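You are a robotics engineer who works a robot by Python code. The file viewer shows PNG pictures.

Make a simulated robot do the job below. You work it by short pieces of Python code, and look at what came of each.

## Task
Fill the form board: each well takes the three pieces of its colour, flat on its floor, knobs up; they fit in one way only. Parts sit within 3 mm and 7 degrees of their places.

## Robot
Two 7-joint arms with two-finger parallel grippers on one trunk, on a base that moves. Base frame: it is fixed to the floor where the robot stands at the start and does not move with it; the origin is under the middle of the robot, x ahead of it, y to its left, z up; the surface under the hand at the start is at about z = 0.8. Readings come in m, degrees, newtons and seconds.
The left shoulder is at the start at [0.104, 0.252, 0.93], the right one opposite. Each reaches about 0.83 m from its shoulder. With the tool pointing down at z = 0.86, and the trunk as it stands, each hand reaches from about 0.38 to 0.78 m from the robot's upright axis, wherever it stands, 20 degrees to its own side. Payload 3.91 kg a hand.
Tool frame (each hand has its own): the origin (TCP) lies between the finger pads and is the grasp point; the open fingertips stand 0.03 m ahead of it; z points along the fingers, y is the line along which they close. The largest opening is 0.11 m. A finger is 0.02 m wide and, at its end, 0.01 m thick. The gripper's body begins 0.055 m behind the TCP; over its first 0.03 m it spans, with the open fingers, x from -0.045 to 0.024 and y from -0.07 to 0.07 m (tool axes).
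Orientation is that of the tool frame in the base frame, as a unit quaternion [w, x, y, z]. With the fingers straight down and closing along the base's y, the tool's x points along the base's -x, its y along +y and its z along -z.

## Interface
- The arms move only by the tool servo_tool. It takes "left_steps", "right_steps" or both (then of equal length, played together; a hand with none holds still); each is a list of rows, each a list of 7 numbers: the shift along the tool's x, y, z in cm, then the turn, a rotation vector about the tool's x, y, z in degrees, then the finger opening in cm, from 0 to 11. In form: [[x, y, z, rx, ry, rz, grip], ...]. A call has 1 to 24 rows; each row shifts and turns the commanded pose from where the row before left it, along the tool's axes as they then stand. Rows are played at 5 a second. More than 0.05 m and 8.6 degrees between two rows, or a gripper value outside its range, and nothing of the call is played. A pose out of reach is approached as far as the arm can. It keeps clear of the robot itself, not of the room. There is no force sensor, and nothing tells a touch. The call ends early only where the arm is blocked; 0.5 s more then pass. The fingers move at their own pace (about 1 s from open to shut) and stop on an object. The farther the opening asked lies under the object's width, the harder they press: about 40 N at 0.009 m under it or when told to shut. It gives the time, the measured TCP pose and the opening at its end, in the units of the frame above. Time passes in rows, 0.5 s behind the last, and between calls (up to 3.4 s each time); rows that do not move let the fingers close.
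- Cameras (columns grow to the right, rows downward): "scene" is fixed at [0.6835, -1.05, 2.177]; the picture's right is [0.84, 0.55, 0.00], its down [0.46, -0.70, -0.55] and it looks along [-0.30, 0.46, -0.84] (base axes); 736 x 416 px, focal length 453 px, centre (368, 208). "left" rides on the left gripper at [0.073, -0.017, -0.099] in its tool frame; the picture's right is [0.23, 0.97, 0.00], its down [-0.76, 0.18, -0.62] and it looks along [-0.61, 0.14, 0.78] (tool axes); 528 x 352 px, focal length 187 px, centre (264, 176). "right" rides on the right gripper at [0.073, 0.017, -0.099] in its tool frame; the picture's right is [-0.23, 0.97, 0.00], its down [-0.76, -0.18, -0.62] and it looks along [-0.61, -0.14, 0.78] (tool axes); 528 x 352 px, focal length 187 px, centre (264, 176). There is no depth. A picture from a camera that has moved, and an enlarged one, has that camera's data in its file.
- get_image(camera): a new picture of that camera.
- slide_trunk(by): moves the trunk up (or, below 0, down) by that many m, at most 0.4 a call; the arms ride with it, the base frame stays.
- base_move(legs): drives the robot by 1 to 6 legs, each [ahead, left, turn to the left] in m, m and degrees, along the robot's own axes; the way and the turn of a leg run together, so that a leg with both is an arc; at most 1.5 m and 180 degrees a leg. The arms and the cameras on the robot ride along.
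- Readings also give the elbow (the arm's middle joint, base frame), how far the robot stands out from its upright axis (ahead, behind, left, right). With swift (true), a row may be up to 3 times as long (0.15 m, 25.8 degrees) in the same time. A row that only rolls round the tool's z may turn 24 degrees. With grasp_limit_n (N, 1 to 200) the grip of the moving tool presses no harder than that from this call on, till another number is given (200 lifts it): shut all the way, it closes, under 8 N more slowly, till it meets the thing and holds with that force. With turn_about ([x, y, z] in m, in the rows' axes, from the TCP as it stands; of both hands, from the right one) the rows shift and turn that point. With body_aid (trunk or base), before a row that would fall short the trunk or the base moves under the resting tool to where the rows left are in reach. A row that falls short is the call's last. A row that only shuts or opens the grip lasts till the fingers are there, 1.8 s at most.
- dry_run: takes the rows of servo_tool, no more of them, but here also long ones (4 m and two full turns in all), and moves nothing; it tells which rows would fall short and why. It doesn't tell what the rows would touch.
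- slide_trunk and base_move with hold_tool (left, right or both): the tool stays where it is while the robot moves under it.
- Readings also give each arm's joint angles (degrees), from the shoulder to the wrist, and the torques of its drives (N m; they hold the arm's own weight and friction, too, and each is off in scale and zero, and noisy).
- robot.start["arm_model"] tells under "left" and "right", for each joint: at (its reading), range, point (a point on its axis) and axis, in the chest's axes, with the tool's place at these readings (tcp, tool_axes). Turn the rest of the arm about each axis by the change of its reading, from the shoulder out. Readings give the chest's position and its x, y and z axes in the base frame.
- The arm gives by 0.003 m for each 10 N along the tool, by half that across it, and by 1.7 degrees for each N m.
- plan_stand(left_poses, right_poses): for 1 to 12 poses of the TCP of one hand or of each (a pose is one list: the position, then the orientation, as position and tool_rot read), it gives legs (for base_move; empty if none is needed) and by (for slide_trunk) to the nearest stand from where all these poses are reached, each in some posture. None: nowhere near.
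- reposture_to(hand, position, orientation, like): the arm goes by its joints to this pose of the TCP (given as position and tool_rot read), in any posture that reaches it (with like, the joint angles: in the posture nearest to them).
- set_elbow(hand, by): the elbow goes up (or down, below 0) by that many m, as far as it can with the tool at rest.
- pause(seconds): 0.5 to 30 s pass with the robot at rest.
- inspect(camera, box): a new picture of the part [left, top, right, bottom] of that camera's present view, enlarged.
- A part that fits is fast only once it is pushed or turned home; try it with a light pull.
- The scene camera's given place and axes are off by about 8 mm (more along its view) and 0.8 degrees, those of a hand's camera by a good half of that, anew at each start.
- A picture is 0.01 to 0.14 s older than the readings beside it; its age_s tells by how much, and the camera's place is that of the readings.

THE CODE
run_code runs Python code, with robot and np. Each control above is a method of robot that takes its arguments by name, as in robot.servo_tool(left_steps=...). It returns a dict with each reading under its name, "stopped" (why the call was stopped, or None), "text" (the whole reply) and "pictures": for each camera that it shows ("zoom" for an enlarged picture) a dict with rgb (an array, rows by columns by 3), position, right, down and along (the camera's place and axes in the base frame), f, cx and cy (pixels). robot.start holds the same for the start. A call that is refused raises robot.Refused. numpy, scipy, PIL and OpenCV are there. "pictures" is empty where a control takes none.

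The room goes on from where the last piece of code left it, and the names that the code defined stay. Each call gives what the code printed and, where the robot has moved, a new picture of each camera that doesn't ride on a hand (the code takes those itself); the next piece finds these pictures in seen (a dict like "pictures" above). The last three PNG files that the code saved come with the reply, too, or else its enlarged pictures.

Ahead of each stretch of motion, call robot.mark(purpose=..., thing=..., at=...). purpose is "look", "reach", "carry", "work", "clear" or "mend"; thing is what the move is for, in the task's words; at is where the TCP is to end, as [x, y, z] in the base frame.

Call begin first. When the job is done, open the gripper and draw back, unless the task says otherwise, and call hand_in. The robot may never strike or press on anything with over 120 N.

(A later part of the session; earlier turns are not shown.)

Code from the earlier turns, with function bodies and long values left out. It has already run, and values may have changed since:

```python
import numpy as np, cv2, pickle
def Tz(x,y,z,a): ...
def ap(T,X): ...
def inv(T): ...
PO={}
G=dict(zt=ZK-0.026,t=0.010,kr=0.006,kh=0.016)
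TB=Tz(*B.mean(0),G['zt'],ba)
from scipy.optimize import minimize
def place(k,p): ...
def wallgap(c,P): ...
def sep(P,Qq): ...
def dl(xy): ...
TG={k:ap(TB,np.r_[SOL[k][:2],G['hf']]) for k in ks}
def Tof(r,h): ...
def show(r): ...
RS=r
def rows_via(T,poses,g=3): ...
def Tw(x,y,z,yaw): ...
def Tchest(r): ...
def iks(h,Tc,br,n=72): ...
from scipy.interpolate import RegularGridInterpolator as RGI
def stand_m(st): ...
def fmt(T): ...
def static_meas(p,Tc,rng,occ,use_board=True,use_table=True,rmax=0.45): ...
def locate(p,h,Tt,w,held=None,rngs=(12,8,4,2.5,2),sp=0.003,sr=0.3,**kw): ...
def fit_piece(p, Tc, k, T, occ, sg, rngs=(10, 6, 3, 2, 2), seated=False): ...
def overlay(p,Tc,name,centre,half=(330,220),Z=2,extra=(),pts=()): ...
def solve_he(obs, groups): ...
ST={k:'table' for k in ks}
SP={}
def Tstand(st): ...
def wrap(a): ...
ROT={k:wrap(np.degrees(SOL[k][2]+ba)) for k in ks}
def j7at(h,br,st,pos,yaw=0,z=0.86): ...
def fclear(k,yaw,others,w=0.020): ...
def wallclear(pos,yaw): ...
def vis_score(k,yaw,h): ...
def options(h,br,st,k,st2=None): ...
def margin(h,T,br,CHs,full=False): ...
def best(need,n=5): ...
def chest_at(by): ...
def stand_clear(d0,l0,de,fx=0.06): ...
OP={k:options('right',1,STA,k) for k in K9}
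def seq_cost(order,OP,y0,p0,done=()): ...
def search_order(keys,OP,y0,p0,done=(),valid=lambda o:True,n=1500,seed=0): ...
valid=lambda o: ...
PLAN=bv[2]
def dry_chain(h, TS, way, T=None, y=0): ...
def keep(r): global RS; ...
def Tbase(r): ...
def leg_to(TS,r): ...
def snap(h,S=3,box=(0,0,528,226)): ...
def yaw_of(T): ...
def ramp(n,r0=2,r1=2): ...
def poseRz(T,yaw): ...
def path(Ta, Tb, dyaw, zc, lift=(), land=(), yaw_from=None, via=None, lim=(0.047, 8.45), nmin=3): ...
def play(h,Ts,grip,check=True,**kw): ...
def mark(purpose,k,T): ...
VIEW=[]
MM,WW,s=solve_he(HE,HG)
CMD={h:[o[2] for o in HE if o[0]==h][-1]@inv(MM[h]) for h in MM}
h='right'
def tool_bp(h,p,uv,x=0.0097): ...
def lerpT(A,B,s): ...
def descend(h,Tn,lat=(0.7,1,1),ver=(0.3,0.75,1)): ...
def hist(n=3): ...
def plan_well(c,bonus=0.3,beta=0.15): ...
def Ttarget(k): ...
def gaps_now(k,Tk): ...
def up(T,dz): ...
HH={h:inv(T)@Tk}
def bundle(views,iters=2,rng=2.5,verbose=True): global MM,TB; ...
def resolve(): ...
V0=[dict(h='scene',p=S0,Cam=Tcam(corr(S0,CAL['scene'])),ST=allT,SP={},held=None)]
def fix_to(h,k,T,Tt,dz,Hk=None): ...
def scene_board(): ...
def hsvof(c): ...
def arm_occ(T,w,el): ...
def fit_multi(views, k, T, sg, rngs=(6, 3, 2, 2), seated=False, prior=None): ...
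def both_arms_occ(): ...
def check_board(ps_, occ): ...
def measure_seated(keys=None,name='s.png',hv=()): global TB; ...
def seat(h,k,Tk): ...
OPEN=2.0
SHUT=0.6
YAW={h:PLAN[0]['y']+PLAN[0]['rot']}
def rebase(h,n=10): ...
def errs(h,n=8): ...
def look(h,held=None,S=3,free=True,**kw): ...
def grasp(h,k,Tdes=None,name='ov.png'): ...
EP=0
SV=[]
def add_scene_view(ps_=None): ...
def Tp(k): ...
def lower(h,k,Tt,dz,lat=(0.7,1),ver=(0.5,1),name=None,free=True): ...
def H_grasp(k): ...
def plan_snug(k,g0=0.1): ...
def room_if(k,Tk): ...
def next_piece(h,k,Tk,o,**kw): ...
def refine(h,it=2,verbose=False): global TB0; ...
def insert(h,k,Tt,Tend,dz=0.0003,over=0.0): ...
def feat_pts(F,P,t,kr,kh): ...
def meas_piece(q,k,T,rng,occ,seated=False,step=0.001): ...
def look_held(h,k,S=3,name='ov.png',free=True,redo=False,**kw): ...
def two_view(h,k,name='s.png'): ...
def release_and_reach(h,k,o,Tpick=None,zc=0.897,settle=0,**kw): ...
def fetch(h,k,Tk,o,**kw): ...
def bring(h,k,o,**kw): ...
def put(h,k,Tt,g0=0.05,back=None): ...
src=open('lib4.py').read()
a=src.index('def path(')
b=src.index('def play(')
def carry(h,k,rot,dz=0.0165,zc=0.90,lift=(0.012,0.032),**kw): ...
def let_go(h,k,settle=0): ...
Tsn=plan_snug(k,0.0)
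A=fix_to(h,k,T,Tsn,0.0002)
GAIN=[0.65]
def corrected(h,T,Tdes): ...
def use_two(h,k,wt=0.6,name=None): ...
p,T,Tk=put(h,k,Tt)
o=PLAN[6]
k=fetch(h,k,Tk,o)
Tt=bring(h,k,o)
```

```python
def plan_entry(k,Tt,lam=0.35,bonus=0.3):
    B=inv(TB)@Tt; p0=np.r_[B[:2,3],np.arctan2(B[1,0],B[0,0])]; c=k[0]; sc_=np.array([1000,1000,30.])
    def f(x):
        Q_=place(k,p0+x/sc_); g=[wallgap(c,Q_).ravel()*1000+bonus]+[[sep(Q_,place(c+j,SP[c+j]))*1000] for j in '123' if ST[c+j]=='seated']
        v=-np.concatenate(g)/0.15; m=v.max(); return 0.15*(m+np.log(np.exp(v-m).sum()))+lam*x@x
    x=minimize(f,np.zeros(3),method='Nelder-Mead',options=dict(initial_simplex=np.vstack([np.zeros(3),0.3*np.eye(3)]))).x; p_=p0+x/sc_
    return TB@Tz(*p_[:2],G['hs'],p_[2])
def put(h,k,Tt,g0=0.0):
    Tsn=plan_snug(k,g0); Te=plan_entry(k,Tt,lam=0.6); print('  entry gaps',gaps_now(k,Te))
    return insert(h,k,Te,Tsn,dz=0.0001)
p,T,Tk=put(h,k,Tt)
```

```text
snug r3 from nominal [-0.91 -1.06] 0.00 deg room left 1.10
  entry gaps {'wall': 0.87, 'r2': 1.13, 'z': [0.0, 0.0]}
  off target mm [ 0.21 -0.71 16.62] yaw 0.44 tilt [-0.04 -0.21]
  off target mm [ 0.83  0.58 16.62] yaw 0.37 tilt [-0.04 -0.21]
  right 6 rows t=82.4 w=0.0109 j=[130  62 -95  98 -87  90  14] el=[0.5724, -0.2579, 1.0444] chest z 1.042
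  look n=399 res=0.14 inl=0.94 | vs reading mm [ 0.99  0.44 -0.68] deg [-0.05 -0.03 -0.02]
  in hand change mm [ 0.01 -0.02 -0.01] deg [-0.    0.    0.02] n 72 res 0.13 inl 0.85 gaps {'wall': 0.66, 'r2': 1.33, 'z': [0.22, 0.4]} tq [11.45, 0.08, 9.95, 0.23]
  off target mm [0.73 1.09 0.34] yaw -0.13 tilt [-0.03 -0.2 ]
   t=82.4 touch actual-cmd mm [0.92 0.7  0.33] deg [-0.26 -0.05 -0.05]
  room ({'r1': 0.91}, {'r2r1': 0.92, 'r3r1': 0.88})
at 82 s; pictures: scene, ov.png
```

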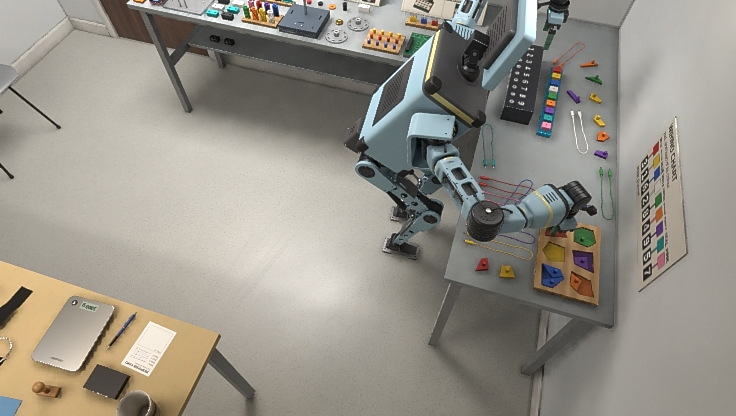

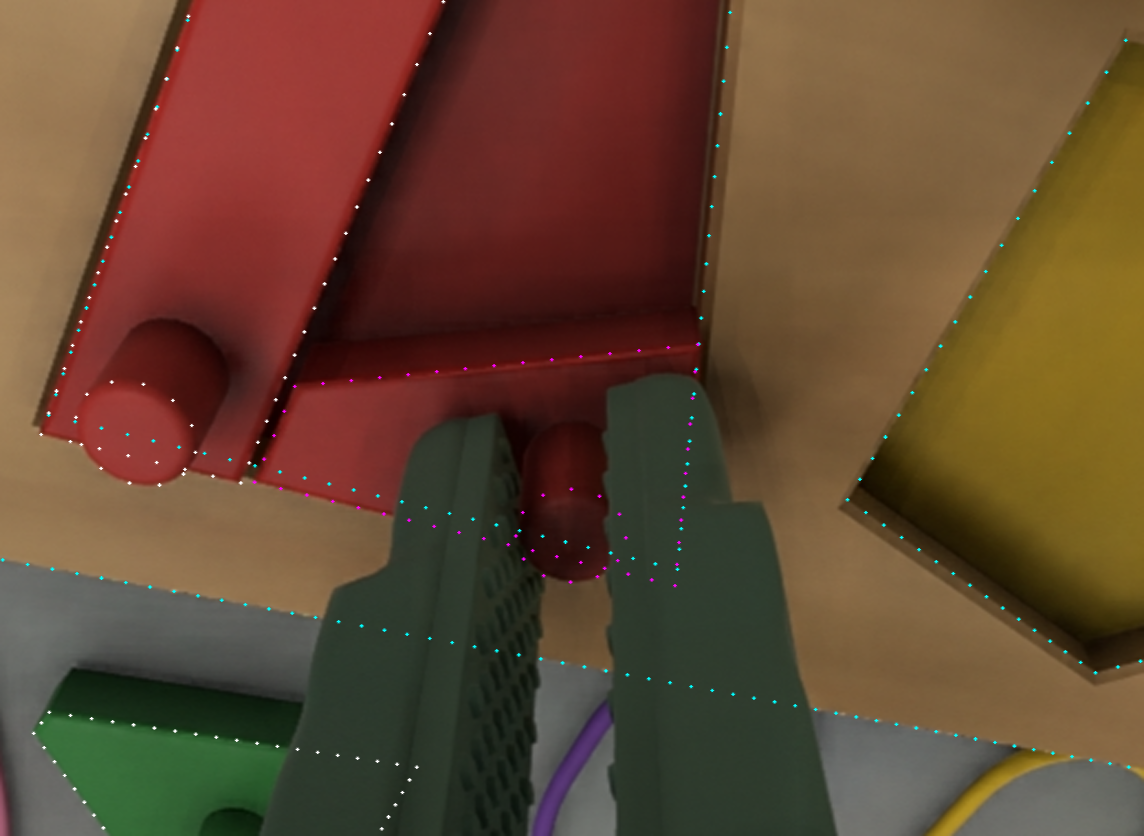

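```python
GAIN[0]=1.0; Tsn=plan_snug(k,0.0); A=fix_to(h,k,T,Tsn,0.0001); GAIN[0]=0.65
o=PLAN[7]; k=fetch(h,k,lerpT(Tk,Tsn,0.8),o,settle=A); Tt=bring(h,k,o); use_two(h,k)
```

```text
snug r3 from nominal [-0.91 -1.06] 0.00 deg room left 1.10
  off target mm [0.73 1.09 0.34] yaw -0.13 tilt [-0.03 -0.2 ]
  right 4 rows t=83.6 w=0.0197 j=[130  63 -95  99 -87  90  14] el=[0.5695, -0.261, 1.0454] chest z 1.042
  right 7 rows t=85.4 w=0.0197 j=[133  69 -95 120 -85  91  32] el=[0.5462, -0.2909, 1.0502] chest z 1.042
  board shift mm -0.03 -0.03 deg -0.007 n=636
  r3 n=[166] res=[0.2] moved 0.28 0.18 mm 0.44 deg | from nominal -0.43 -0.71 mm 0.41 deg | free fit z [0.07, 0.39] | {'wall': 0.12, 'r2': 1.99}
  r2 n=[185] res=[0.17] moved 0.08 -0.05 mm 0.53 deg | from nominal -0.45 0.36 mm 0.40 deg | free fit z [0.09, 0.92] | {'wall': 0.29, 'r3': 2.0}
  look n=371 res=0.24 inl=0.85 | vs reading mm [-0.59  0.67 -0.16] deg [-0.03 -0.02 -0.02]
   t=85.4 free actual-cmd mm [-0.37  0.06  0.59] deg [ 0.02  0.19 -0.2 ]
  piece vs model mm [-0.03  0.01 -0.06] deg [ 0.   -0.   -0.08] res 0.15 189
  right 4 rows t=86.7 w=0.0107 j=[130  69 -96 120 -88  88  32] el=[0.5481, -0.2912, 1.0426] chest z 1.042
  look n=139 res=0.25 inl=0.83 | vs reading mm [0.12 0.34 0.63] deg [-0.01 -0.01  0.04]
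  at grasp mm [-0.26  0.77 -0.31] deg [ 0.18 -0.09  0.16] [9.24, 0.18, 8.71] [9.29, -1.6, 9.16]
  gripped: moved mm [ 0.4  -0.58 -0.13] deg [ 0.03 -0.05  0.11] res 0.13 146 in hand [ 0.2638  0.0727 46.6347]
play {'r': 0.85, 'y': 0.74, 'g': 0.73, 'b': 0.67, 'o': 0.58, 'p': 0.78}
  G {'zt': 798.22, 't': 10.72, 'kr': 5.87, 'kh': 15.55, 'hb': 18.71, 'hf': 11.09, 'ch': 0.74, 'cz': 0.96, 'hs': 11.95}
  in hand [ 0.3486  0.063  46.5808]
  plan g1 wall {'g1': 0.64, 'g3': 0.63} between {'g1g2': 1.09, 'g3g1': 0.92, 'g3g2': 1.28}
  right 17 rows t=90.5 w=0.0107 j=[130  38 -96  59 -85  90 109] el=[0.6241, -0.1328, 1.0626] chest z 1.045
  look n=173 res=0.19 inl=0.99 | vs reading mm [-0.14 -0.52 -0.19] deg [-0.04 -0.02  0.02]
  in hand change mm [ 0.12 -0.03  0.01] deg [ 0.08 -0.23 -0.09] n 148 res 0.41 inl 0.77 gaps {'wall': 0.35, 'g2': 0.75, 'z': [17.11, 17.37]} tq [15.56, -0.52, 7.81, -0.49]
  off target mm [ 0.17 -0.31 17.23] yaw -0.05 tilt [ 0.19 -0.16]
   t=90.5 free actual-cmd mm [ 0.14 -0.23  0.72] deg [ 0.03 -0.12  0.04]
  two views [142, 124] [0.44, 0.22] mm [ 0.13 -0.08  0.27] deg [ 0.04 -0.02  0.07] {'wall': 0.4, 'g2': 0.69, 'z': [17.36, 17.66]}
at 91 s; pictures: scene, s.png, gr.png, ov.png
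```

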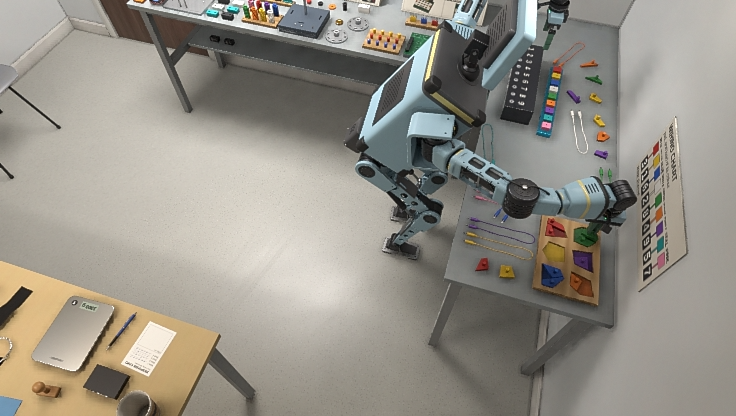

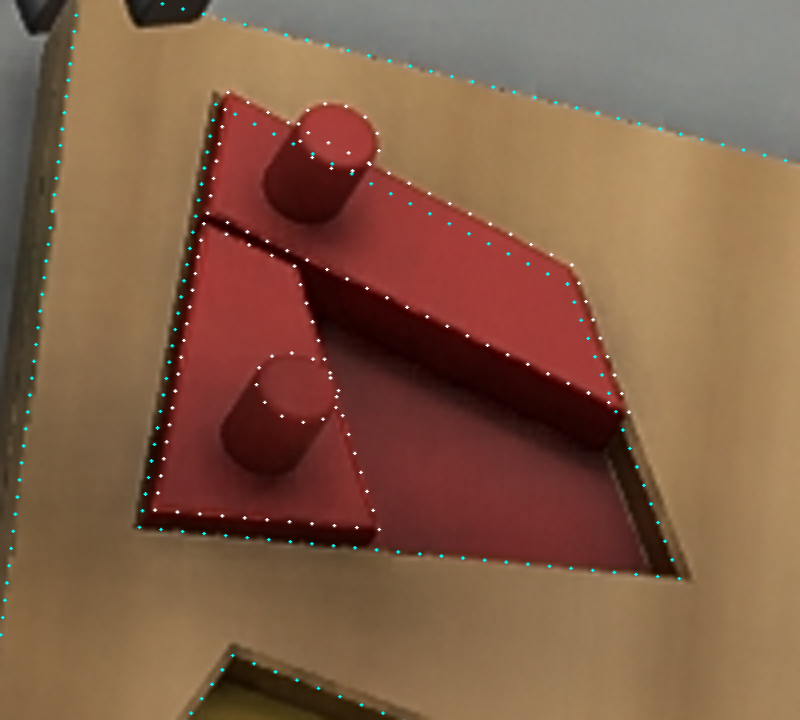

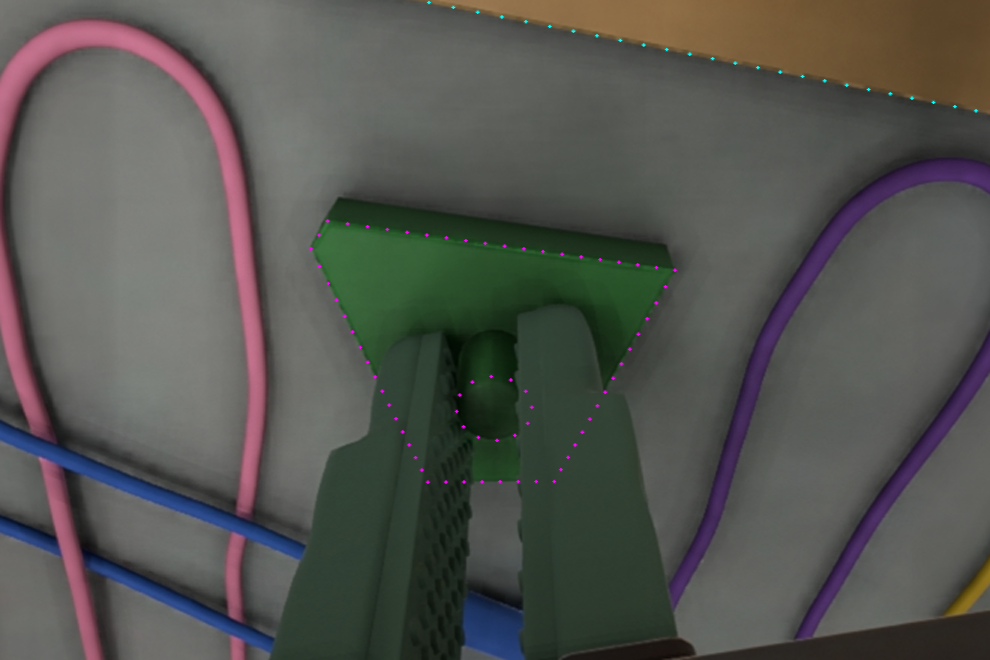

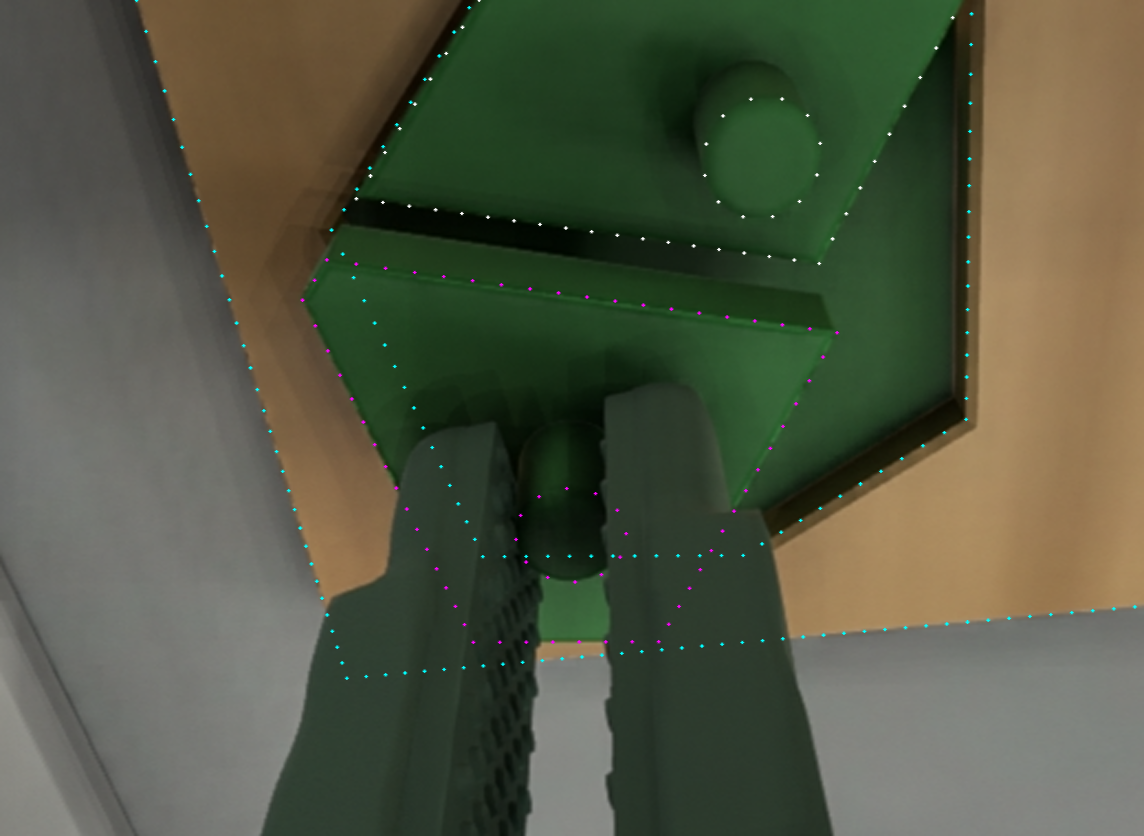

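```python
def put(h,k,Tt,g0=0.0,over=0.0005):
    Tsn=plan_snug(k,g0); Te=plan_entry(k,Tt,lam=0.5); print('  entry gaps',gaps_now(k,Te))
    d=Tsn[:2,3]-Te[:2,3]; To=Tsn.copy(); To[:2,3]+=over*d/max(np.linalg.norm(d),0.0005)
    return insert(h,k,Te,To,dz=0.0001)
p,T,Tk=put(h,k,Tt)
```

```text
snug g1 from nominal [ 0.78 -0.25] -0.12 deg room left 0.93
  entry gaps {'wall': 0.89, 'g2': 1.15, 'z': [0.0, 0.0]}
  off target mm [ 0.43 -0.34 17.39] yaw -0.17 tilt [ 0.21 -0.18]
  off target mm [-1.2  -0.58 17.39] yaw 0.26 tilt [ 0.21 -0.17]
  right 6 rows t=92.1 w=0.0107 j=[128  38 -96  58 -85  89 109] el=[0.6273, -0.1302, 1.0516] chest z 1.045
  look n=194 res=0.17 inl=0.95 | vs reading mm [ 1.23 -0.41 -0.19] deg [-0.02 -0.01 -0.01]
  in hand change mm [ 0.04  0.1  -0.  ] deg [-0.   -0.01  0.09] n 92 res 0.18 inl 0.91 gaps {'wall': 0.15, 'g2': 0.68, 'z': [0.94, 1.13]} tq [15.83, 0.49, 7.4, -1.56]
  off target mm [-0.86 -0.47  1.02] yaw -0.04 tilt [-0.12 -0.15]
   t=92.1 touch actual-cmd mm [-0.53 -0.71  1.48] deg [ 0.15  0.19 -0.09]
  room ({'g3': 0.94}, {'g3g1': 0.98, 'g3g2': 0.98})
at 92 s; pictures: scene, ov.png
```

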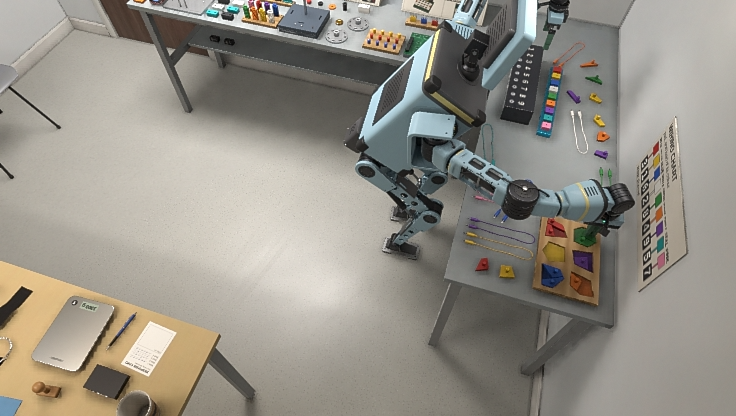

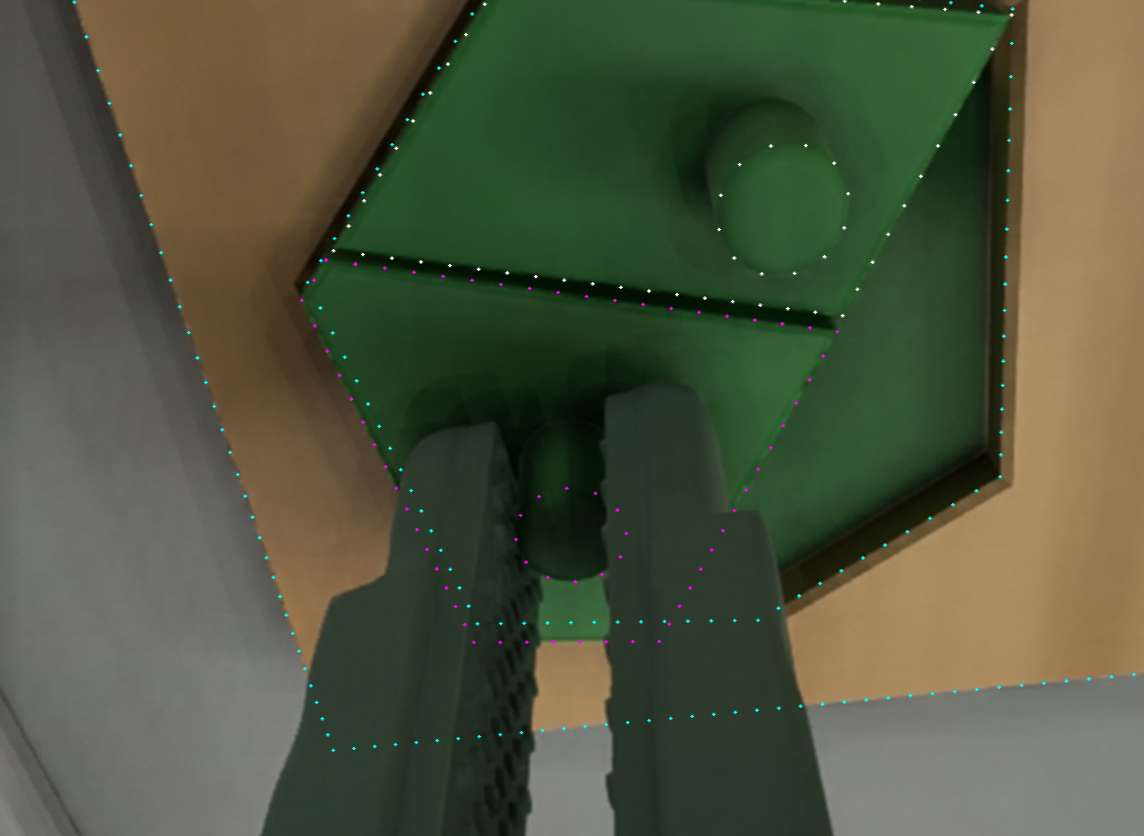

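```python
for a in OP['b3']:
    if a['y']%15==0: print(a['y'],round(a['j']),round(a['j2']),'wall %.3f vis %.2f finger %.4f'%(a['wc'],a['vs'],fclear('b3',a['y']+a['rot'],['b1','b2'])))
print(YAW)
```

```text
-270 148 97 wall 0.052 vis 0.29 finger 0.0021
-255 133 82 wall 0.056 vis 0.29 finger 0.0036
-240 118 67 wall 0.052 vis 0.32 finger 0.0045
-225 103 52 wall 0.048 vis 0.28 finger 0.0032
-210 88 37 wall 0.032 vis 0.21 finger 0.0023
-195 73 22 wall 0.023 vis 0.17 finger 0.0049
-180 58 7 wall 0.020 vis 0.18 finger 0.0005
-165 43 -8 wall 0.025 vis 0.41 finger 0.0015
-150 28 -23 wall 0.021 vis 0.55 finger 0.0026
-135 13 -38 wall 0.022 vis 0.50 finger 0.0018
-120 -2 -53 wall 0.030 vis 0.49 finger 0.0003
-105 -17 -68 wall 0.044 vis 0.48 finger 0.0041
-90 -32 -83 wall 0.052 vis 0.46 finger 0.0021
-75 -47 -98 wall 0.056 vis 0.48 finger 0.0036
-60 -62 -113 wall 0.052 vis 0.00 finger 0.0045
-45 -77 -128 wall 0.053 vis 0.47 finger 0.0032
-30 -92 -143 wall 0.058 vis 0.47 finger 0.0023
{'right': np.float64(-246.41496975679115)}
at 92 s; pictures: none, as the robot has not moved
```

```python
o=PLAN[8]; k=fetch(h,k,Tk,o,settle=0.0009); Tt=bring(h,k,o); use_two(h,k,name='s2.png')
```

```text
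right 3 rows t=93.2 w=0.0197 j=[128  38 -96  58 -85  88 108] el=[0.628, -0.1298, 1.048] chest z 1.045
  right 9 rows t=95.4 w=0.0197 j=[129  28 -94  67 -85  90 120] el=[0.6352, -0.0706, 1.057] chest z 1.045
  board shift mm -0.03 -0.00 deg -0.001 n=614
  g1 n=[200] res=[0.22] moved 0.29 0.21 mm -0.07 deg | from nominal 0.61 -0.32 mm -0.23 deg | free fit z [0.09, 1.93] | {'wall': 0.09, 'g2': 0.91}
  g2 n=[189] res=[0.17] moved -0.09 -0.01 mm -0.00 deg | from nominal 0.03 -0.88 mm 0.50 deg | free fit z [-0.44, 0.07] | {'wall': -0.31, 'g1': 0.95}
  look n=199 res=0.10 inl=0.91 | vs reading mm [0.09 0.06 0.16] deg [ 0.  0. -0.]
   t=95.4 free actual-cmd mm [-1.02  0.22  0.06] deg [-0.17  0.12 -0.21]
  piece vs model mm [ 0.   -0.01  0.02] deg [ 0.    0.   -0.01] res 0.10 199
  right 4 rows t=96.8 w=0.0108 j=[126  28 -95  66 -87  88 120] el=[0.6348, -0.0693, 1.0461] chest z 1.045
  look n=0 res=9.00 inl=0.00 | vs reading mm [ 0. -0.  0.] deg [0. 0. 0.]
  at grasp mm [ 1.5  -0.83 -0.7 ] deg [-0.16  0.14 -0.29] [16.1, -0.4, 7.86] [16.27, 0.72, 8.63]
  gripped: moved mm [ 1.09  0.08 -0.01] deg [0.02 0.07 0.19] res 0.27 80 in hand [-1.1393 -0.2877 46.9089]
play {'r': 0.84, 'y': 0.74, 'g': 0.73, 'b': 0.7, 'o': 0.58, 'p': 0.77}
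  G {'zt': 798.2, 't': 10.72, 'kr': 5.87, 'kh': 15.52, 'hb': 18.7, 'hf': 11.08, 'ch': 0.74, 'cz': 0.96, 'hs': 11.95}
  in hand [-1.0826 -0.3319 46.8678]
  plan b3 wall {'b3': 0.93} between {'b1b3': 1.2, 'b2b3': 1.24}
  right 14 rows t=100.2 w=0.0108 j=[129  73 -93  81 -89  93  68] el=[0.5289, -0.3055, 1.0461] chest z 1.049
  look n=871 res=0.15 inl=0.94 | vs reading mm [ 0.84 -0.16  0.22] deg [0.01 0.03 0.1 ]
  in hand change mm [-0.08 -0.17 -0.01] deg [-0.    0.01 -0.12] n 85 res 0.59 inl 0.61 gaps {'wall': 1.44, 'b1': 0.92, 'b2': 0.84, 'z': [16.29, 16.4]} tq [9.88, -0.59, 9.56, 0.27]
  off target mm [ 0.57 -0.01 16.37] yaw 0.03 tilt [-0.1  -0.06]
   t=100.2 free actual-cmd mm [ 0.51  0.22 -0.12] deg [-0.06 -0.1   0.15]
  two views [86, 63] [0.6, 0.18] mm [-0.02  0.02 -0.16] deg [-0.   -0.01 -0.09] {'wall': 1.46, 'b1': 0.86, 'b2': 0.89, 'z': [16.13, 16.24]}
at 100 s; pictures: scene, gr.png, ov.png, s2.png
```

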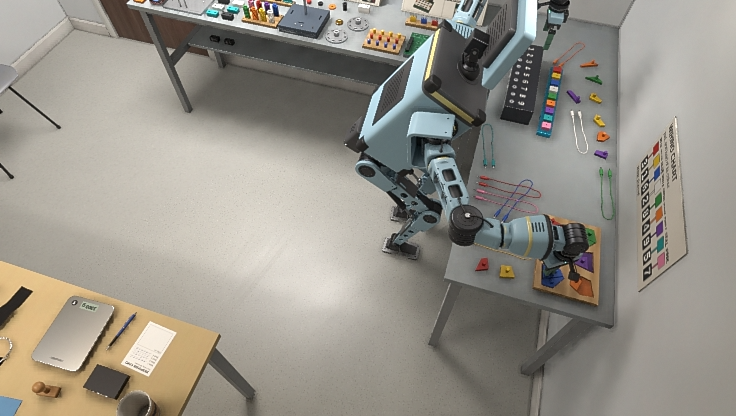

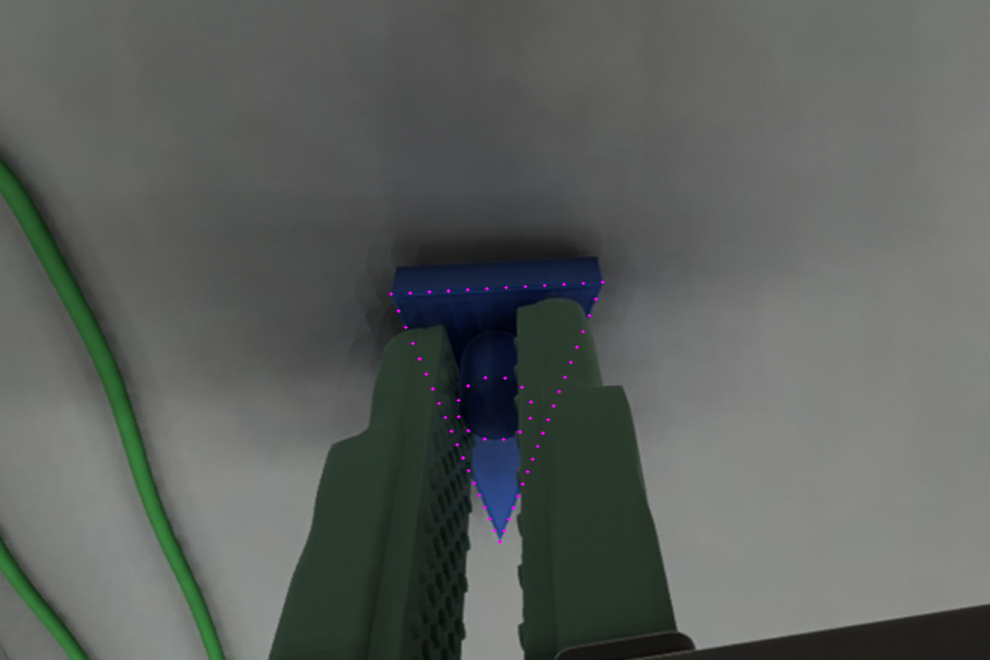

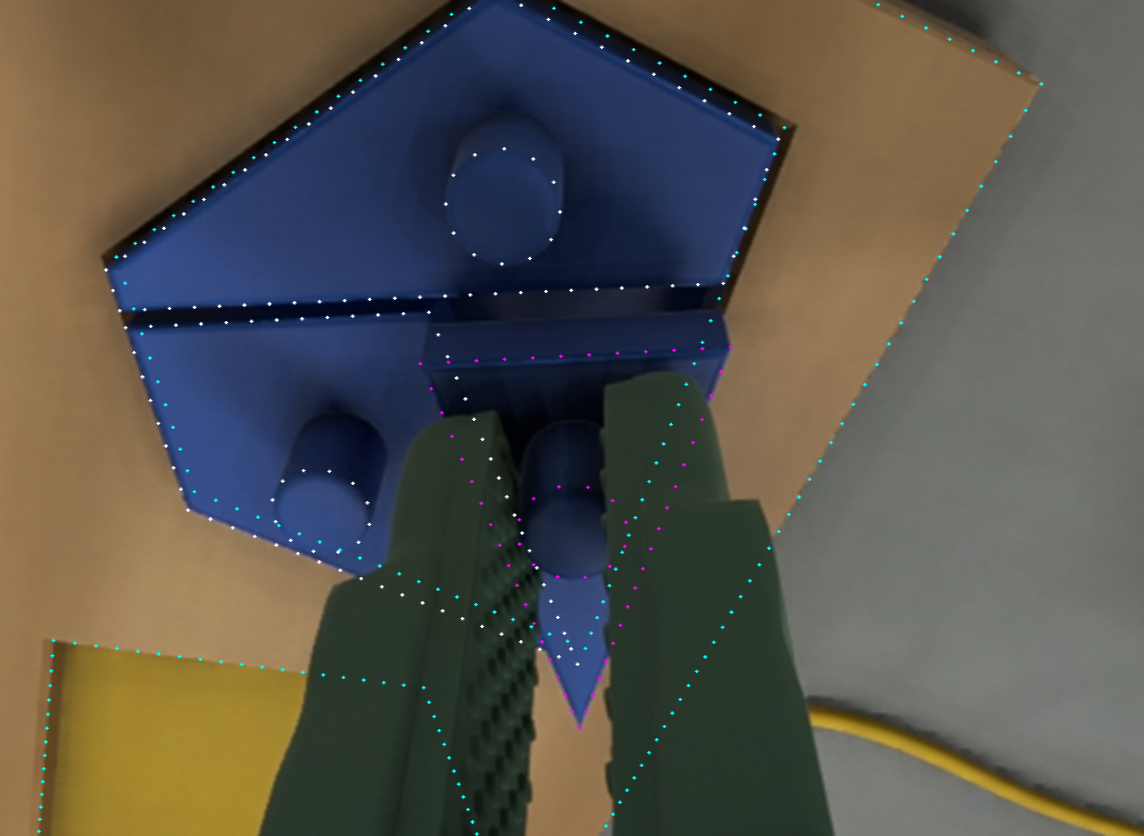

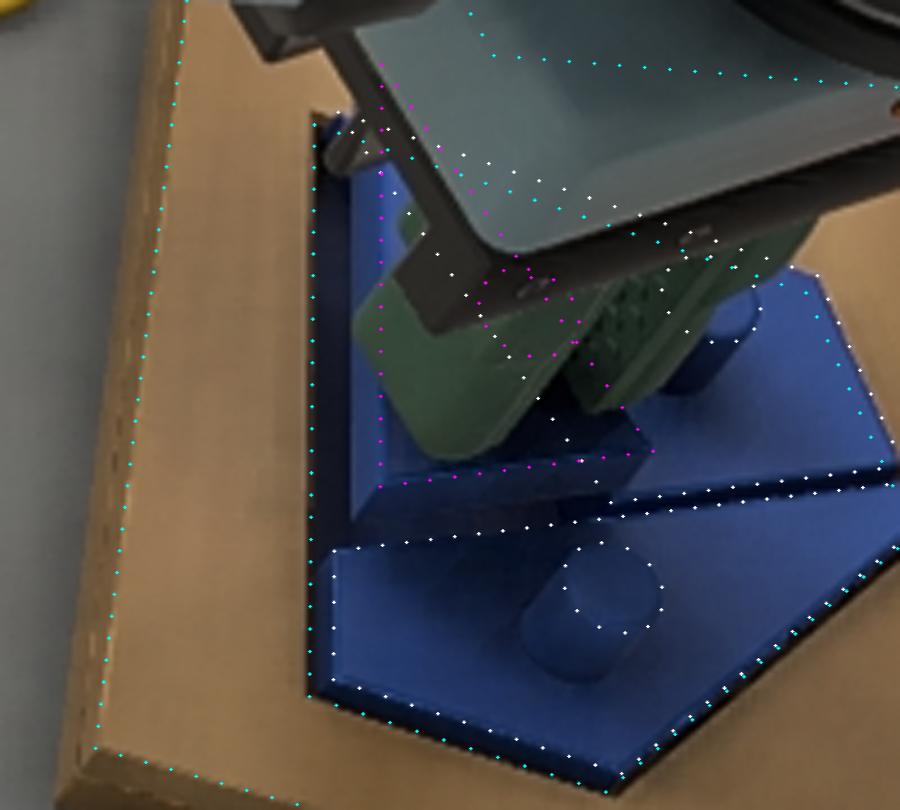

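```python
def lower(h,k,Tt,dz,lat=(0.7,1),ver=(0.5,1),name=None,free=True):
    T=VIEW[-1]['T']; Ts=descend(h,fix_to(h,k,T,Tt,dz),lat=lat,ver=ver); play(h,Ts,SHUT)
    p,T,Tk,info=look_held(h,k,name=name or 'ov.png',free=free); fix_to(h,k,T,Tt,0); errs(h,1); return p,T,Tk
def last_in(h,k,Tt):
    p,T,Tk=lower(h,k,Tt,0.0078,lat=(0.8,1,1),ver=(0.3,0.65,1),free=False); g=gaps_now(k,Tk)
    if g['z'][1]<9.6 and g['wall']>-0.1:
        p,T,Tk=lower(h,k,Tt,0.0002,lat=(0.7,1,1),ver=(0.35,0.78,1),free=False)
    else: print('STOPPED for a check')
    return p,T,Tk
p,T,Tk=last_in(h,k,Tt)
```

```text
off target mm [ 0.56 -0.   16.27] yaw -0.02 tilt [-0.1  -0.07]
  right 3 rows t=101.3 w=0.0108 j=[128  73 -93  82 -89  92  68] el=[0.5283, -0.3075, 1.0444] chest z 1.049
  look n=776 res=0.17 inl=0.91 | vs reading mm [-0.58 -0.64  0.03] deg [0.04 0.07 0.05]
  in hand change mm [0.01 0.12 0.02] deg [-0.01 -0.    0.08] n 52 res 0.15 inl 1.00 gaps {'wall': -0.05, 'b1': 2.2, 'b2': 1.22, 'z': [7.85, 7.96]} tq [10.01, -0.74, 9.58, 0.15]
  off target mm [-0.72 -0.62  7.93] yaw 0.12 tilt [-0.1  -0.07]
   t=101.3 touch actual-cmd mm [-0.02 -0.59 -0.04] deg [-0.05 -0.1   0.2 ]
  off target mm [-0.72 -0.62  7.93] yaw 0.12 tilt [-0.1  -0.07]
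  right 3 rows t=102.2 w=0.0108 j=[128  73 -93  82 -89  91  68] el=[0.5298, -0.3041, 1.0425] chest z 1.049
  look n=716 res=0.17 inl=0.91 | vs reading mm [ 0.53 -0.49  0.06] deg [0.01 0.1  0.03]
  in hand change mm [-0.11  0.1   0.03] deg [-0.01 -0.01  0.01] n 53 res 0.21 inl 0.85 gaps {'wall': 0.82, 'b1': 1.04, 'b2': 1.67, 'z': [0.35, 0.46]} tq [9.9, -0.11, 9.21, 0.27]
  off target mm [-0.24  0.39  0.43] yaw 0.05 tilt [-0.1  -0.05]
   t=102.2 touch actual-cmd mm [0.17 0.08 0.12] deg [-0.06 -0.07  0.32]
at 102 s; pictures: scene, ov.png
```

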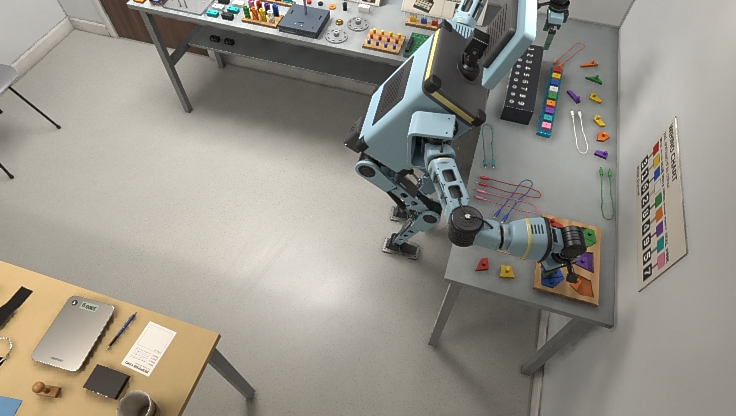

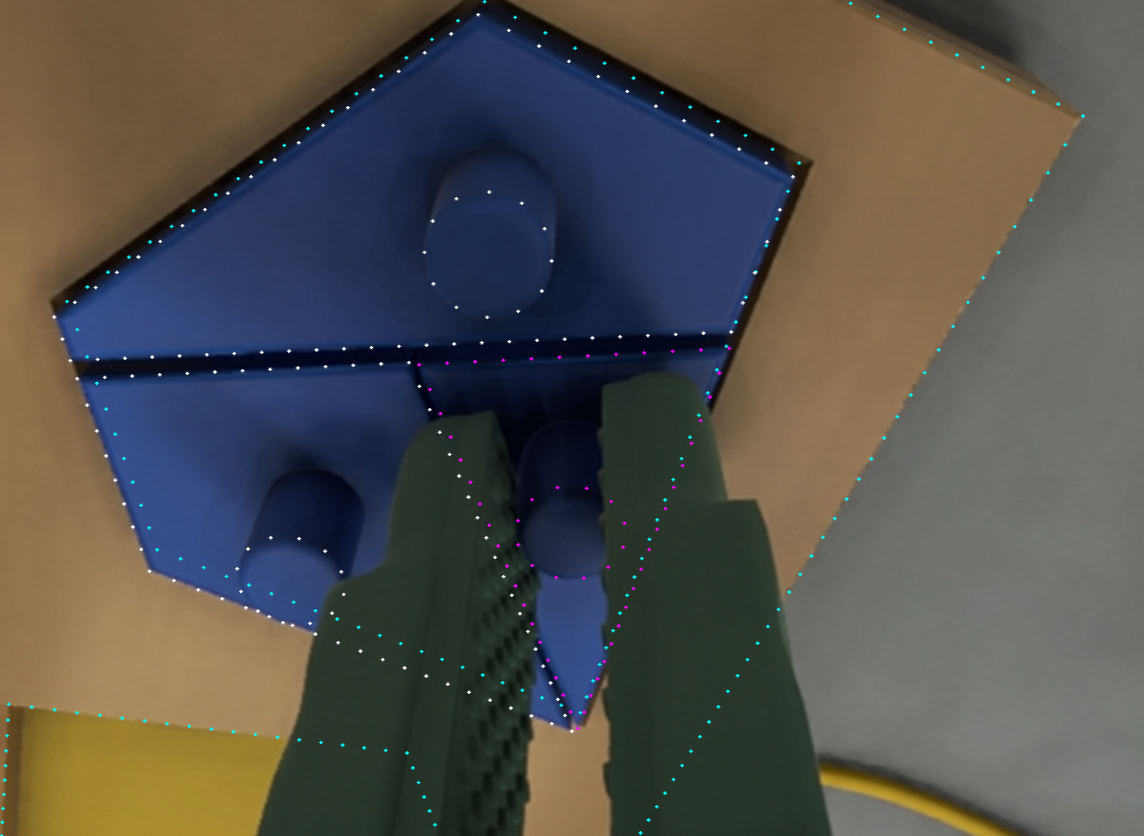

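```python
seat(h,k,Tk); rebase(h); let_go(h,k)
pk_=ap(inv(WW[0])@Tbase(RS),np.array([0.43,-0.33,0.97])); Tb=Tw(*pk_,YAW[h]); print(pk_,dl(pk_))
Ts=path(CMD[h],Tb,0,None,lift=(0.012,0.03,0.055))
mark('clear',k,Tb); play(h,Ts,OPEN)
ps_=measure_seated(); add_scene_view(ps_); bundle(V0+VIEW+SV,2); resolve()
```

```text
right 1 rows t=102.8 w=0.0196 j=[128  73 -93  82 -89  91  68] el=[0.5311, -0.306, 1.044] chest z 1.049
[ 0.6546 -0.0146  0.9701] [ 0.6231 -0.201 ]
  right 11 rows t=105.5 w=0.0196 j=[141  69 -86 119 -74 105 112] el=[0.543, -0.2892, 1.0731] chest z 1.039
  board shift mm -0.02 -0.02 deg -0.003 n=587
  r2 n=[190] res=[0.16] moved 0.12 -0.08 mm 0.24 deg | from nominal -0.44 0.39 mm 0.36 deg | free fit z [0.34, 1.2] | {'wall': 0.29, 'r3': 2.03}
  r3 n=[170] res=[0.19] moved 0.01 0.05 mm 0.19 deg | from nominal -0.56 -0.71 mm 0.21 deg | free fit z [-0.13, -0.0] | {'wall': 0.19, 'r2': 2.0}
  g1 n=[201] res=[0.22] moved 0.03 -0.01 mm -0.04 deg | from nominal 0.65 -0.32 mm -0.25 deg | free fit z [-0.79, -0.28] | {'wall': 0.06, 'g2': 0.92}
  g2 n=[190] res=[0.22] moved 0.02 0.09 mm -0.12 deg | from nominal 0.05 -0.76 mm 0.38 deg | free fit z [-0.33, 0.34] | {'wall': -0.14, 'g1': 0.92}
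  b1 n=[204] res=[0.23] moved 0.05 -0.03 mm -0.08 deg | from nominal 0.24 0.79 mm 0.06 deg | free fit z [-1.0, -0.26] | {'wall': 0.17, 'b2': 1.91, 'b3': 1.11}
  b2 n=[163] res=[0.11] moved -0.01 -0.01 mm -0.05 deg | from nominal 0.57 -0.37 mm -0.24 deg | free fit z [-0.04, 0.04] | {'wall': -0.07, 'b1': 1.92, 'b3': 1.65}
  b3 n=[171] res=[0.25] moved -0.12 -0.07 mm -0.02 deg | from nominal -0.08 0.59 mm 0.31 deg | free fit z [-0.79, -0.29] | {'wall': 0.71, 'b1': 1.24, 'b2': 1.65}
  o1 n=[178] res=[0.16] moved 0.06 0.00 mm -0.06 deg | from nominal -0.35 -0.10 mm -0.06 deg | free fit z [-0.3, -0.06] | {'wall': 0.27}
  p1 n=[162] res=[0.36] moved -0.31 -0.32 mm 0.49 deg | from nominal -1.00 -0.71 mm -0.22 deg | free fit z [-0.34, 0.28] | {'wall': -0.27}
BA 51663 med 0.118 {'zt': 798.2, 't': 10.71, 'kr': 5.88, 'kh': 15.52, 'hb': 18.69, 'hf': 11.1, 'ch': 0.73, 'cz': 0.95, 'hs': 11.95} max dS 0.19 dB 0.08
BA 51674 med 0.118 {'zt': 798.22, 't': 10.71, 'kr': 5.88, 'kh': 15.52, 'hb': 18.68, 'hf': 11.1, 'ch': 0.72, 'cz': 0.95, 'hs': 11.94} max dS 0.08 dB 0.04
fingers [ 9.7621 55.5513 31.3564]
left [ 0.0816 -0.0196 -0.1014] mm [-0.9  -5.19 -7.45] deg [0.   0.17 0.21]
right [ 0.068   0.0186 -0.0916] mm [ 3.07 -0.83  8.55] deg [0.36 0.17 0.33]
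W mm [-1.79 -1.2  -0.27] deg [-0.02 -0.01  0.12]
play {'r': 0.83, 'y': 0.73, 'g': 0.73, 'b': 0.69, 'o': 0.57, 'p': 0.76}
at 105 s; pictures: scene, s.png
```

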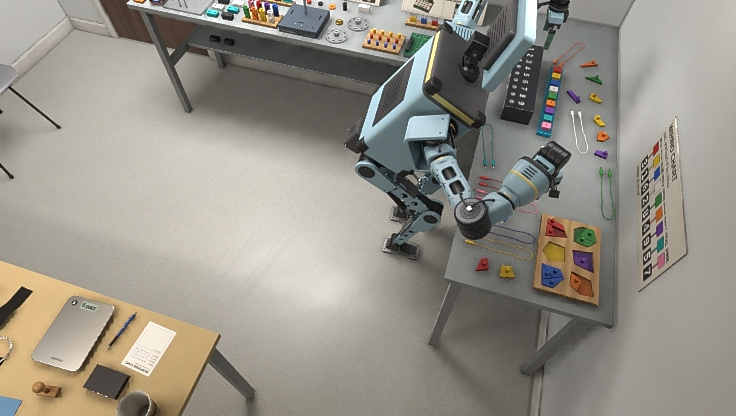

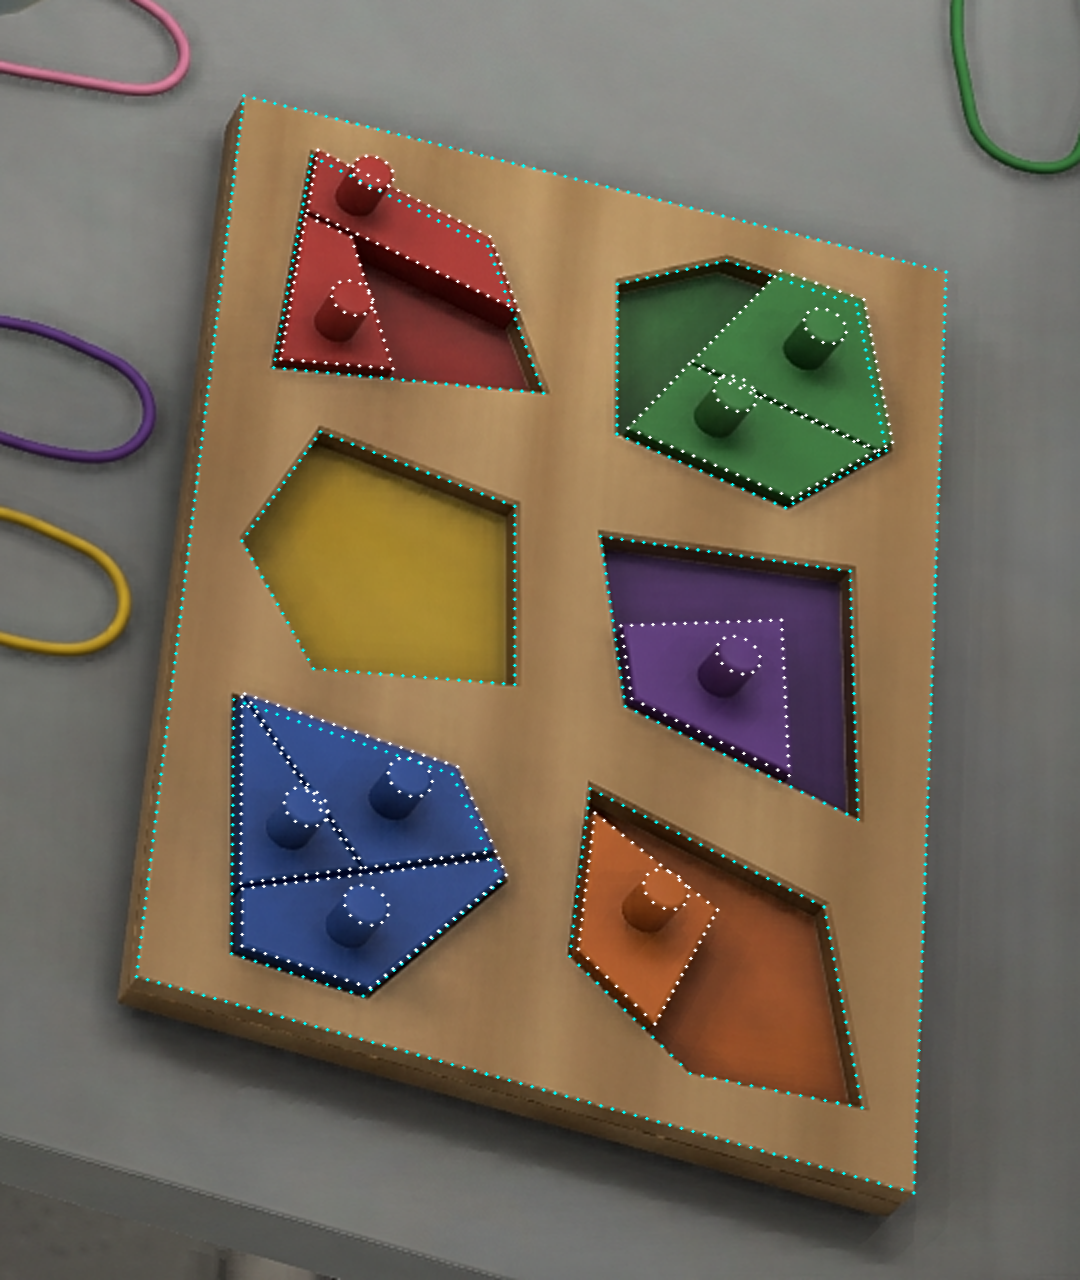

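```python
def pref(h,br,CHs,pos,z,yaw=0,R=None):
    # the posture the arm seems to prefer: elbow outward, about level with the wrist
    T=Tw(pos[0],pos[1],z,yaw)
    if R is not None: T[:3,:3]=R
    o=iks(h,inv(CHs)@T,br,n=180)
    if o is None: return None
    q,El,cl=o; s=1 if h=='left' else -1; Ew=ap(CHs,El); S=ap(CHs,np.array([0.02,0.252*s,0])); W=T[:3,3]-0.19*T[:3,2]; w=(W-S)[:2]
    side=(Ew[:,:2]-S[:2])@np.array([-w[1],w[0]])*s; i=np.argmin(np.abs(Ew[:,2]-(0.5*(W[2]+S[2])))+10*(side<0)); return q[i],Ew[i],cl[i]
def mg(r):
    if r is None: return -20
    q,E,cl=r; return min(q[3]-25,q[1]+23,170-q[0],q[0]+66,cl*400,144-q[3],147-abs(q[2]),115-abs(q[5]))
xs3=np.arange(0.05,0.76,0.01); ys3=np.arange(-0.3,0.93,0.02)
for by in (0.05,0.09):
    CHb=chest_at(by)
    MP=np.array([[mg(pref('left',-1,CHb,(x,y),0.845)) for y in ys3] for x in xs3]).clip(-15,None)
    rg=RGI((xs3,ys3),MP,bounds_error=False,fill_value=-15)
    STS=[(d0,l0,de) for d0 in np.arange(0.16,0.35,0.01) for l0 in np.arange(-0.3,0.24,0.015) for de in range(-45,11,5) if stand_clear(d0,l0,de,0.04)>=0.04]
    MS=np.array([stand_m(s) for s in STS]); print('BY',by)
    print('B');best([(a,k) for k in ('y3','g3') for a in (0,1)],3)
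    print("B'");best([(0,'o3')],1)
    print('C');best([(a,k) for k in ('y2','o2','p2','p3','r1','y1') for a in (0,1)]+[(1,'o3')],3)
    print('C without p3');best([(a,k) for k in ('y2','o2','p2','r1','y1') for a in (0,1)]+[(1,'o3')],2)
```

```text
BY 0.05
B
   [  0.24    0.045 -30.   ] 18.3 0.024 {'y3t': 18}
   [  0.22   0.06 -35.  ] 17.4 0.033 {'y3p': 18, 'g3p': 17}
   [  0.22    0.075 -35.   ] 16.7 0.033 {'y3p': 17, 'y3t': 16, 'g3p': 19}
B'
   [  0.25   0.18 -15.  ] 29.5 0.042 {}
C
   [  0.24  -0.18 -30.  ] 19.6 0.024 {'p3p': 19}
   [  0.24   -0.165 -30.   ] 19.2 0.024 {'p3p': 19}
   [  0.25   -0.195 -25.   ] 18.2 0.026 {'p3p': 18}
C without p3
   [  0.24  -0.18 -30.  ] 25.1 0.024 {}
   [  0.22   -0.165 -35.   ] 24.5 0.033 {}
BY 0.09
B
   [  0.24    0.045 -30.   ] 15.4 0.024 {'y3t': 15, 'g3p': 15}
   [  0.2     0.105 -45.   ] 14.8 0.034 {'y3p': 19, 'y3t': 14}
   [  0.22   0.06 -35.  ] 13.5 0.033 {'y3t': 17, 'g3p': 13}
B'
   [0.33 0.15 0.  ] 33.1 0.021 {}
C
   [  0.24  -0.18 -30.  ] 18.4 0.024 {'o2t': 19, 'p3p': 18}
   [  0.25   -0.195 -25.   ] 15.5 0.026 {'o2t': 16, 'p3p': 15}
   [  0.22   -0.165 -35.   ] 15.4 0.033 {'o2t': 18, 'p3p': 15}
C without p3
   [  0.21  -0.15 -40.  ] 21.4 0.033 {}
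   [  0.2    -0.135 -45.   ] 20.3 0.034 {}
at 105 s; pictures: none, as the robot has not moved
```

```python
robot.mark(purpose='reach',thing='yellow piece',at=[float(v) for v in RS['left_position']])
r=keep(robot.slide_trunk(by=0.07,hold_tool='left')); show(r)
CH=Tchest(r); TB_=Tbase(r); CH=inv(TB_)@CH; print(CH)
def dry_at(h,st,way):
    # way: model-world tool poses as at stand st, tried from the present stand
    Tn=Tof(RS,h); A=Tbase(RS)@inv(Tstand(st)); out=[]; y=yaw_of(Tn); hd=np.degrees(np.arctan2(A[1,0],A[0,0])); pos=Tn[:3,3]
    for w in way:
        p=ap(A,np.array(w[:3])); yy=w[3]+hd; n=int(abs(yy-y)//170)+1
        for i in range(1,n+1): out.append(Tw(*(pos+(p-pos)*i/n),y+(yy-y)*i/n))
        pos,y=p,yy
    return robot.dry_run(**{h+'_steps':rows_via(Tn,out)})['text']
STB=(0.225,0.055,-33); STP=(0.27,0.17,-10); STC=(0.235,-0.175,-30)
for st,kk in ((STB,('y3','g3')),(STP,('o3',)),(STC,('o3','o2','p2','p3','y2','y1','r1'))):
    print(st,stand_clear(*st,0.03))
    for k_ in kk:
        for nm,pos in (('pick',PO[k_]),('put',TG[k_])):
            r_=pref('left',-1,Tstand(st)@CH,pos,0.85,0)
            if r_: print('  ',k_,nm,r_[0].round(),'elbow',dl(r_[1]).round(2),r_[1][2].round(2),'cl %.3f'%r_[2],'rot',round(ROT[k_]))
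```

```text
t 107.2 stopped None
   left_position [0.3989, 0.6147, 1.1088]
   left_tool_rot [0.0, -0.188, 0.982, 0.0]
   left_width 0.1099
   left_joint angles [14.2, 128.9, 31.5, 110.0, 128.4, -86.5, 35.2]
   left_elbow [0.091, 0.6652, 1.3011]
   right_position [0.6526, -0.0149, 1.0411]
   right_tool_rot [0.001, 0.946, -0.325, 0.0]
   right_width 0.0196
   right_joint angles [114.9, 63.9, -58.0, 116.0, -79.5, 115.4, 113.5]
   right_elbow [0.5546, -0.2721, 1.0957]
   trunk travel left (down, up) [-0.36, 0.155]
   robot x, y, heading [0.1319, 0.1362, 21.4]
   stands out [0.489, 0.304, 0.583, 0.616]
   chest position [0.183, 0.1597, 1.1046]
   chest axes [[0.8032, 0.3187, -0.5033], [-0.3688, 0.9295, 0.0], [0.4678, 0.1856, 0.8641]]
[[ 0.8641 -0.0042  0.5033  0.0562]
 [ 0.0037  1.      0.0021  0.0032]
 [-0.5033  0.      0.8641  1.1046]
 [ 0.      0.      0.      1.    ]]
(0.225, 0.055, -33) 0.05735846630878211
   y3 pick [-44.  72.  71.  81.  86. -86. -10.] elbow [0.54 0.54] 1.07 cl 0.255 rot 37
   y3 put [116.  -3. -93.  48.  89. -85.  67.] elbow [0.68 0.01] 1.07 cl 0.081 rot 37
   g3 pick [-37.  79.  64.  46.  89. -85. -38.] elbow [0.58 0.52] 1.07 cl 0.259 rot 76
   g3 put [116.  14. -92.  60.  88. -85.  62.] elbow [0.73 0.1 ] 1.07 cl 0.115 rot 76
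(0.27, 0.17, -10) 0.06559546266022331
   o3 pick [ 99.  78. -72.  63.  87. -85. -22.] elbow [0.53 0.71] 1.07 cl 0.250 rot -55
(0.235, -0.175, -30) 0.05501923788646684
   o3 put [116.  14. -92.  56.  88. -85.  55.] elbow [ 0.74 -0.11] 1.07 cl 0.116 rot -55
   o2 pick [-20.  82.  47.  70.  86. -86. -12.] elbow [0.59 0.3 ] 1.06 cl 0.260 rot 99
   o2 put [116.   8. -92.  48.  89. -85.  54.] elbow [ 0.72 -0.14] 1.07 cl 0.102 rot 99
   p2 pick [  6.  85.  21.  83.  86. -86.   4.] elbow [0.61 0.29] 1.07 cl 0.260 rot -158
   p2 put [114.  35. -91.  88.  85. -86.  67.] elbow [0.76 0.01] 1.06 cl 0.165 rot -158
   p3 pick [-46.  72.  74.  50.  89. -85. -44.] elbow [0.53 0.33] 1.07 cl 0.255 rot 146
   p3 put [115.  34. -91.  79.  86. -85.  59.] elbow [0.76 0.  ] 1.07 cl 0.163 rot 146
   y2 pick [-29.  81.  57.  55.  88. -85. -29.] elbow [0.58 0.31] 1.07 cl 0.260 rot -9
   y2 put [116.  32. -94. 104.  85. -85.  86.] elbow [ 0.76 -0.01] 1.07 cl 0.158 rot -9
   y1 pick [115.   8. -94.  96.  85. -86. 102.] elbow [ 0.72 -0.14] 1.06 cl 0.103 rot -179
   y1 put [115.  31. -93.  96.  85. -85.  78.] elbow [ 0.76 -0.01] 1.07 cl 0.157 rot -179
   r1 pick [115.   1. -95. 102.  84. -86. 114.] elbow [ 0.7  -0.17] 1.06 cl 0.090 rot -93
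   r1 put [113.  47. -91. 112.  83. -86.  78.] elbow [0.75 0.08] 1.06 cl 0.194 rot -93
at 107 s; pictures: scene
```

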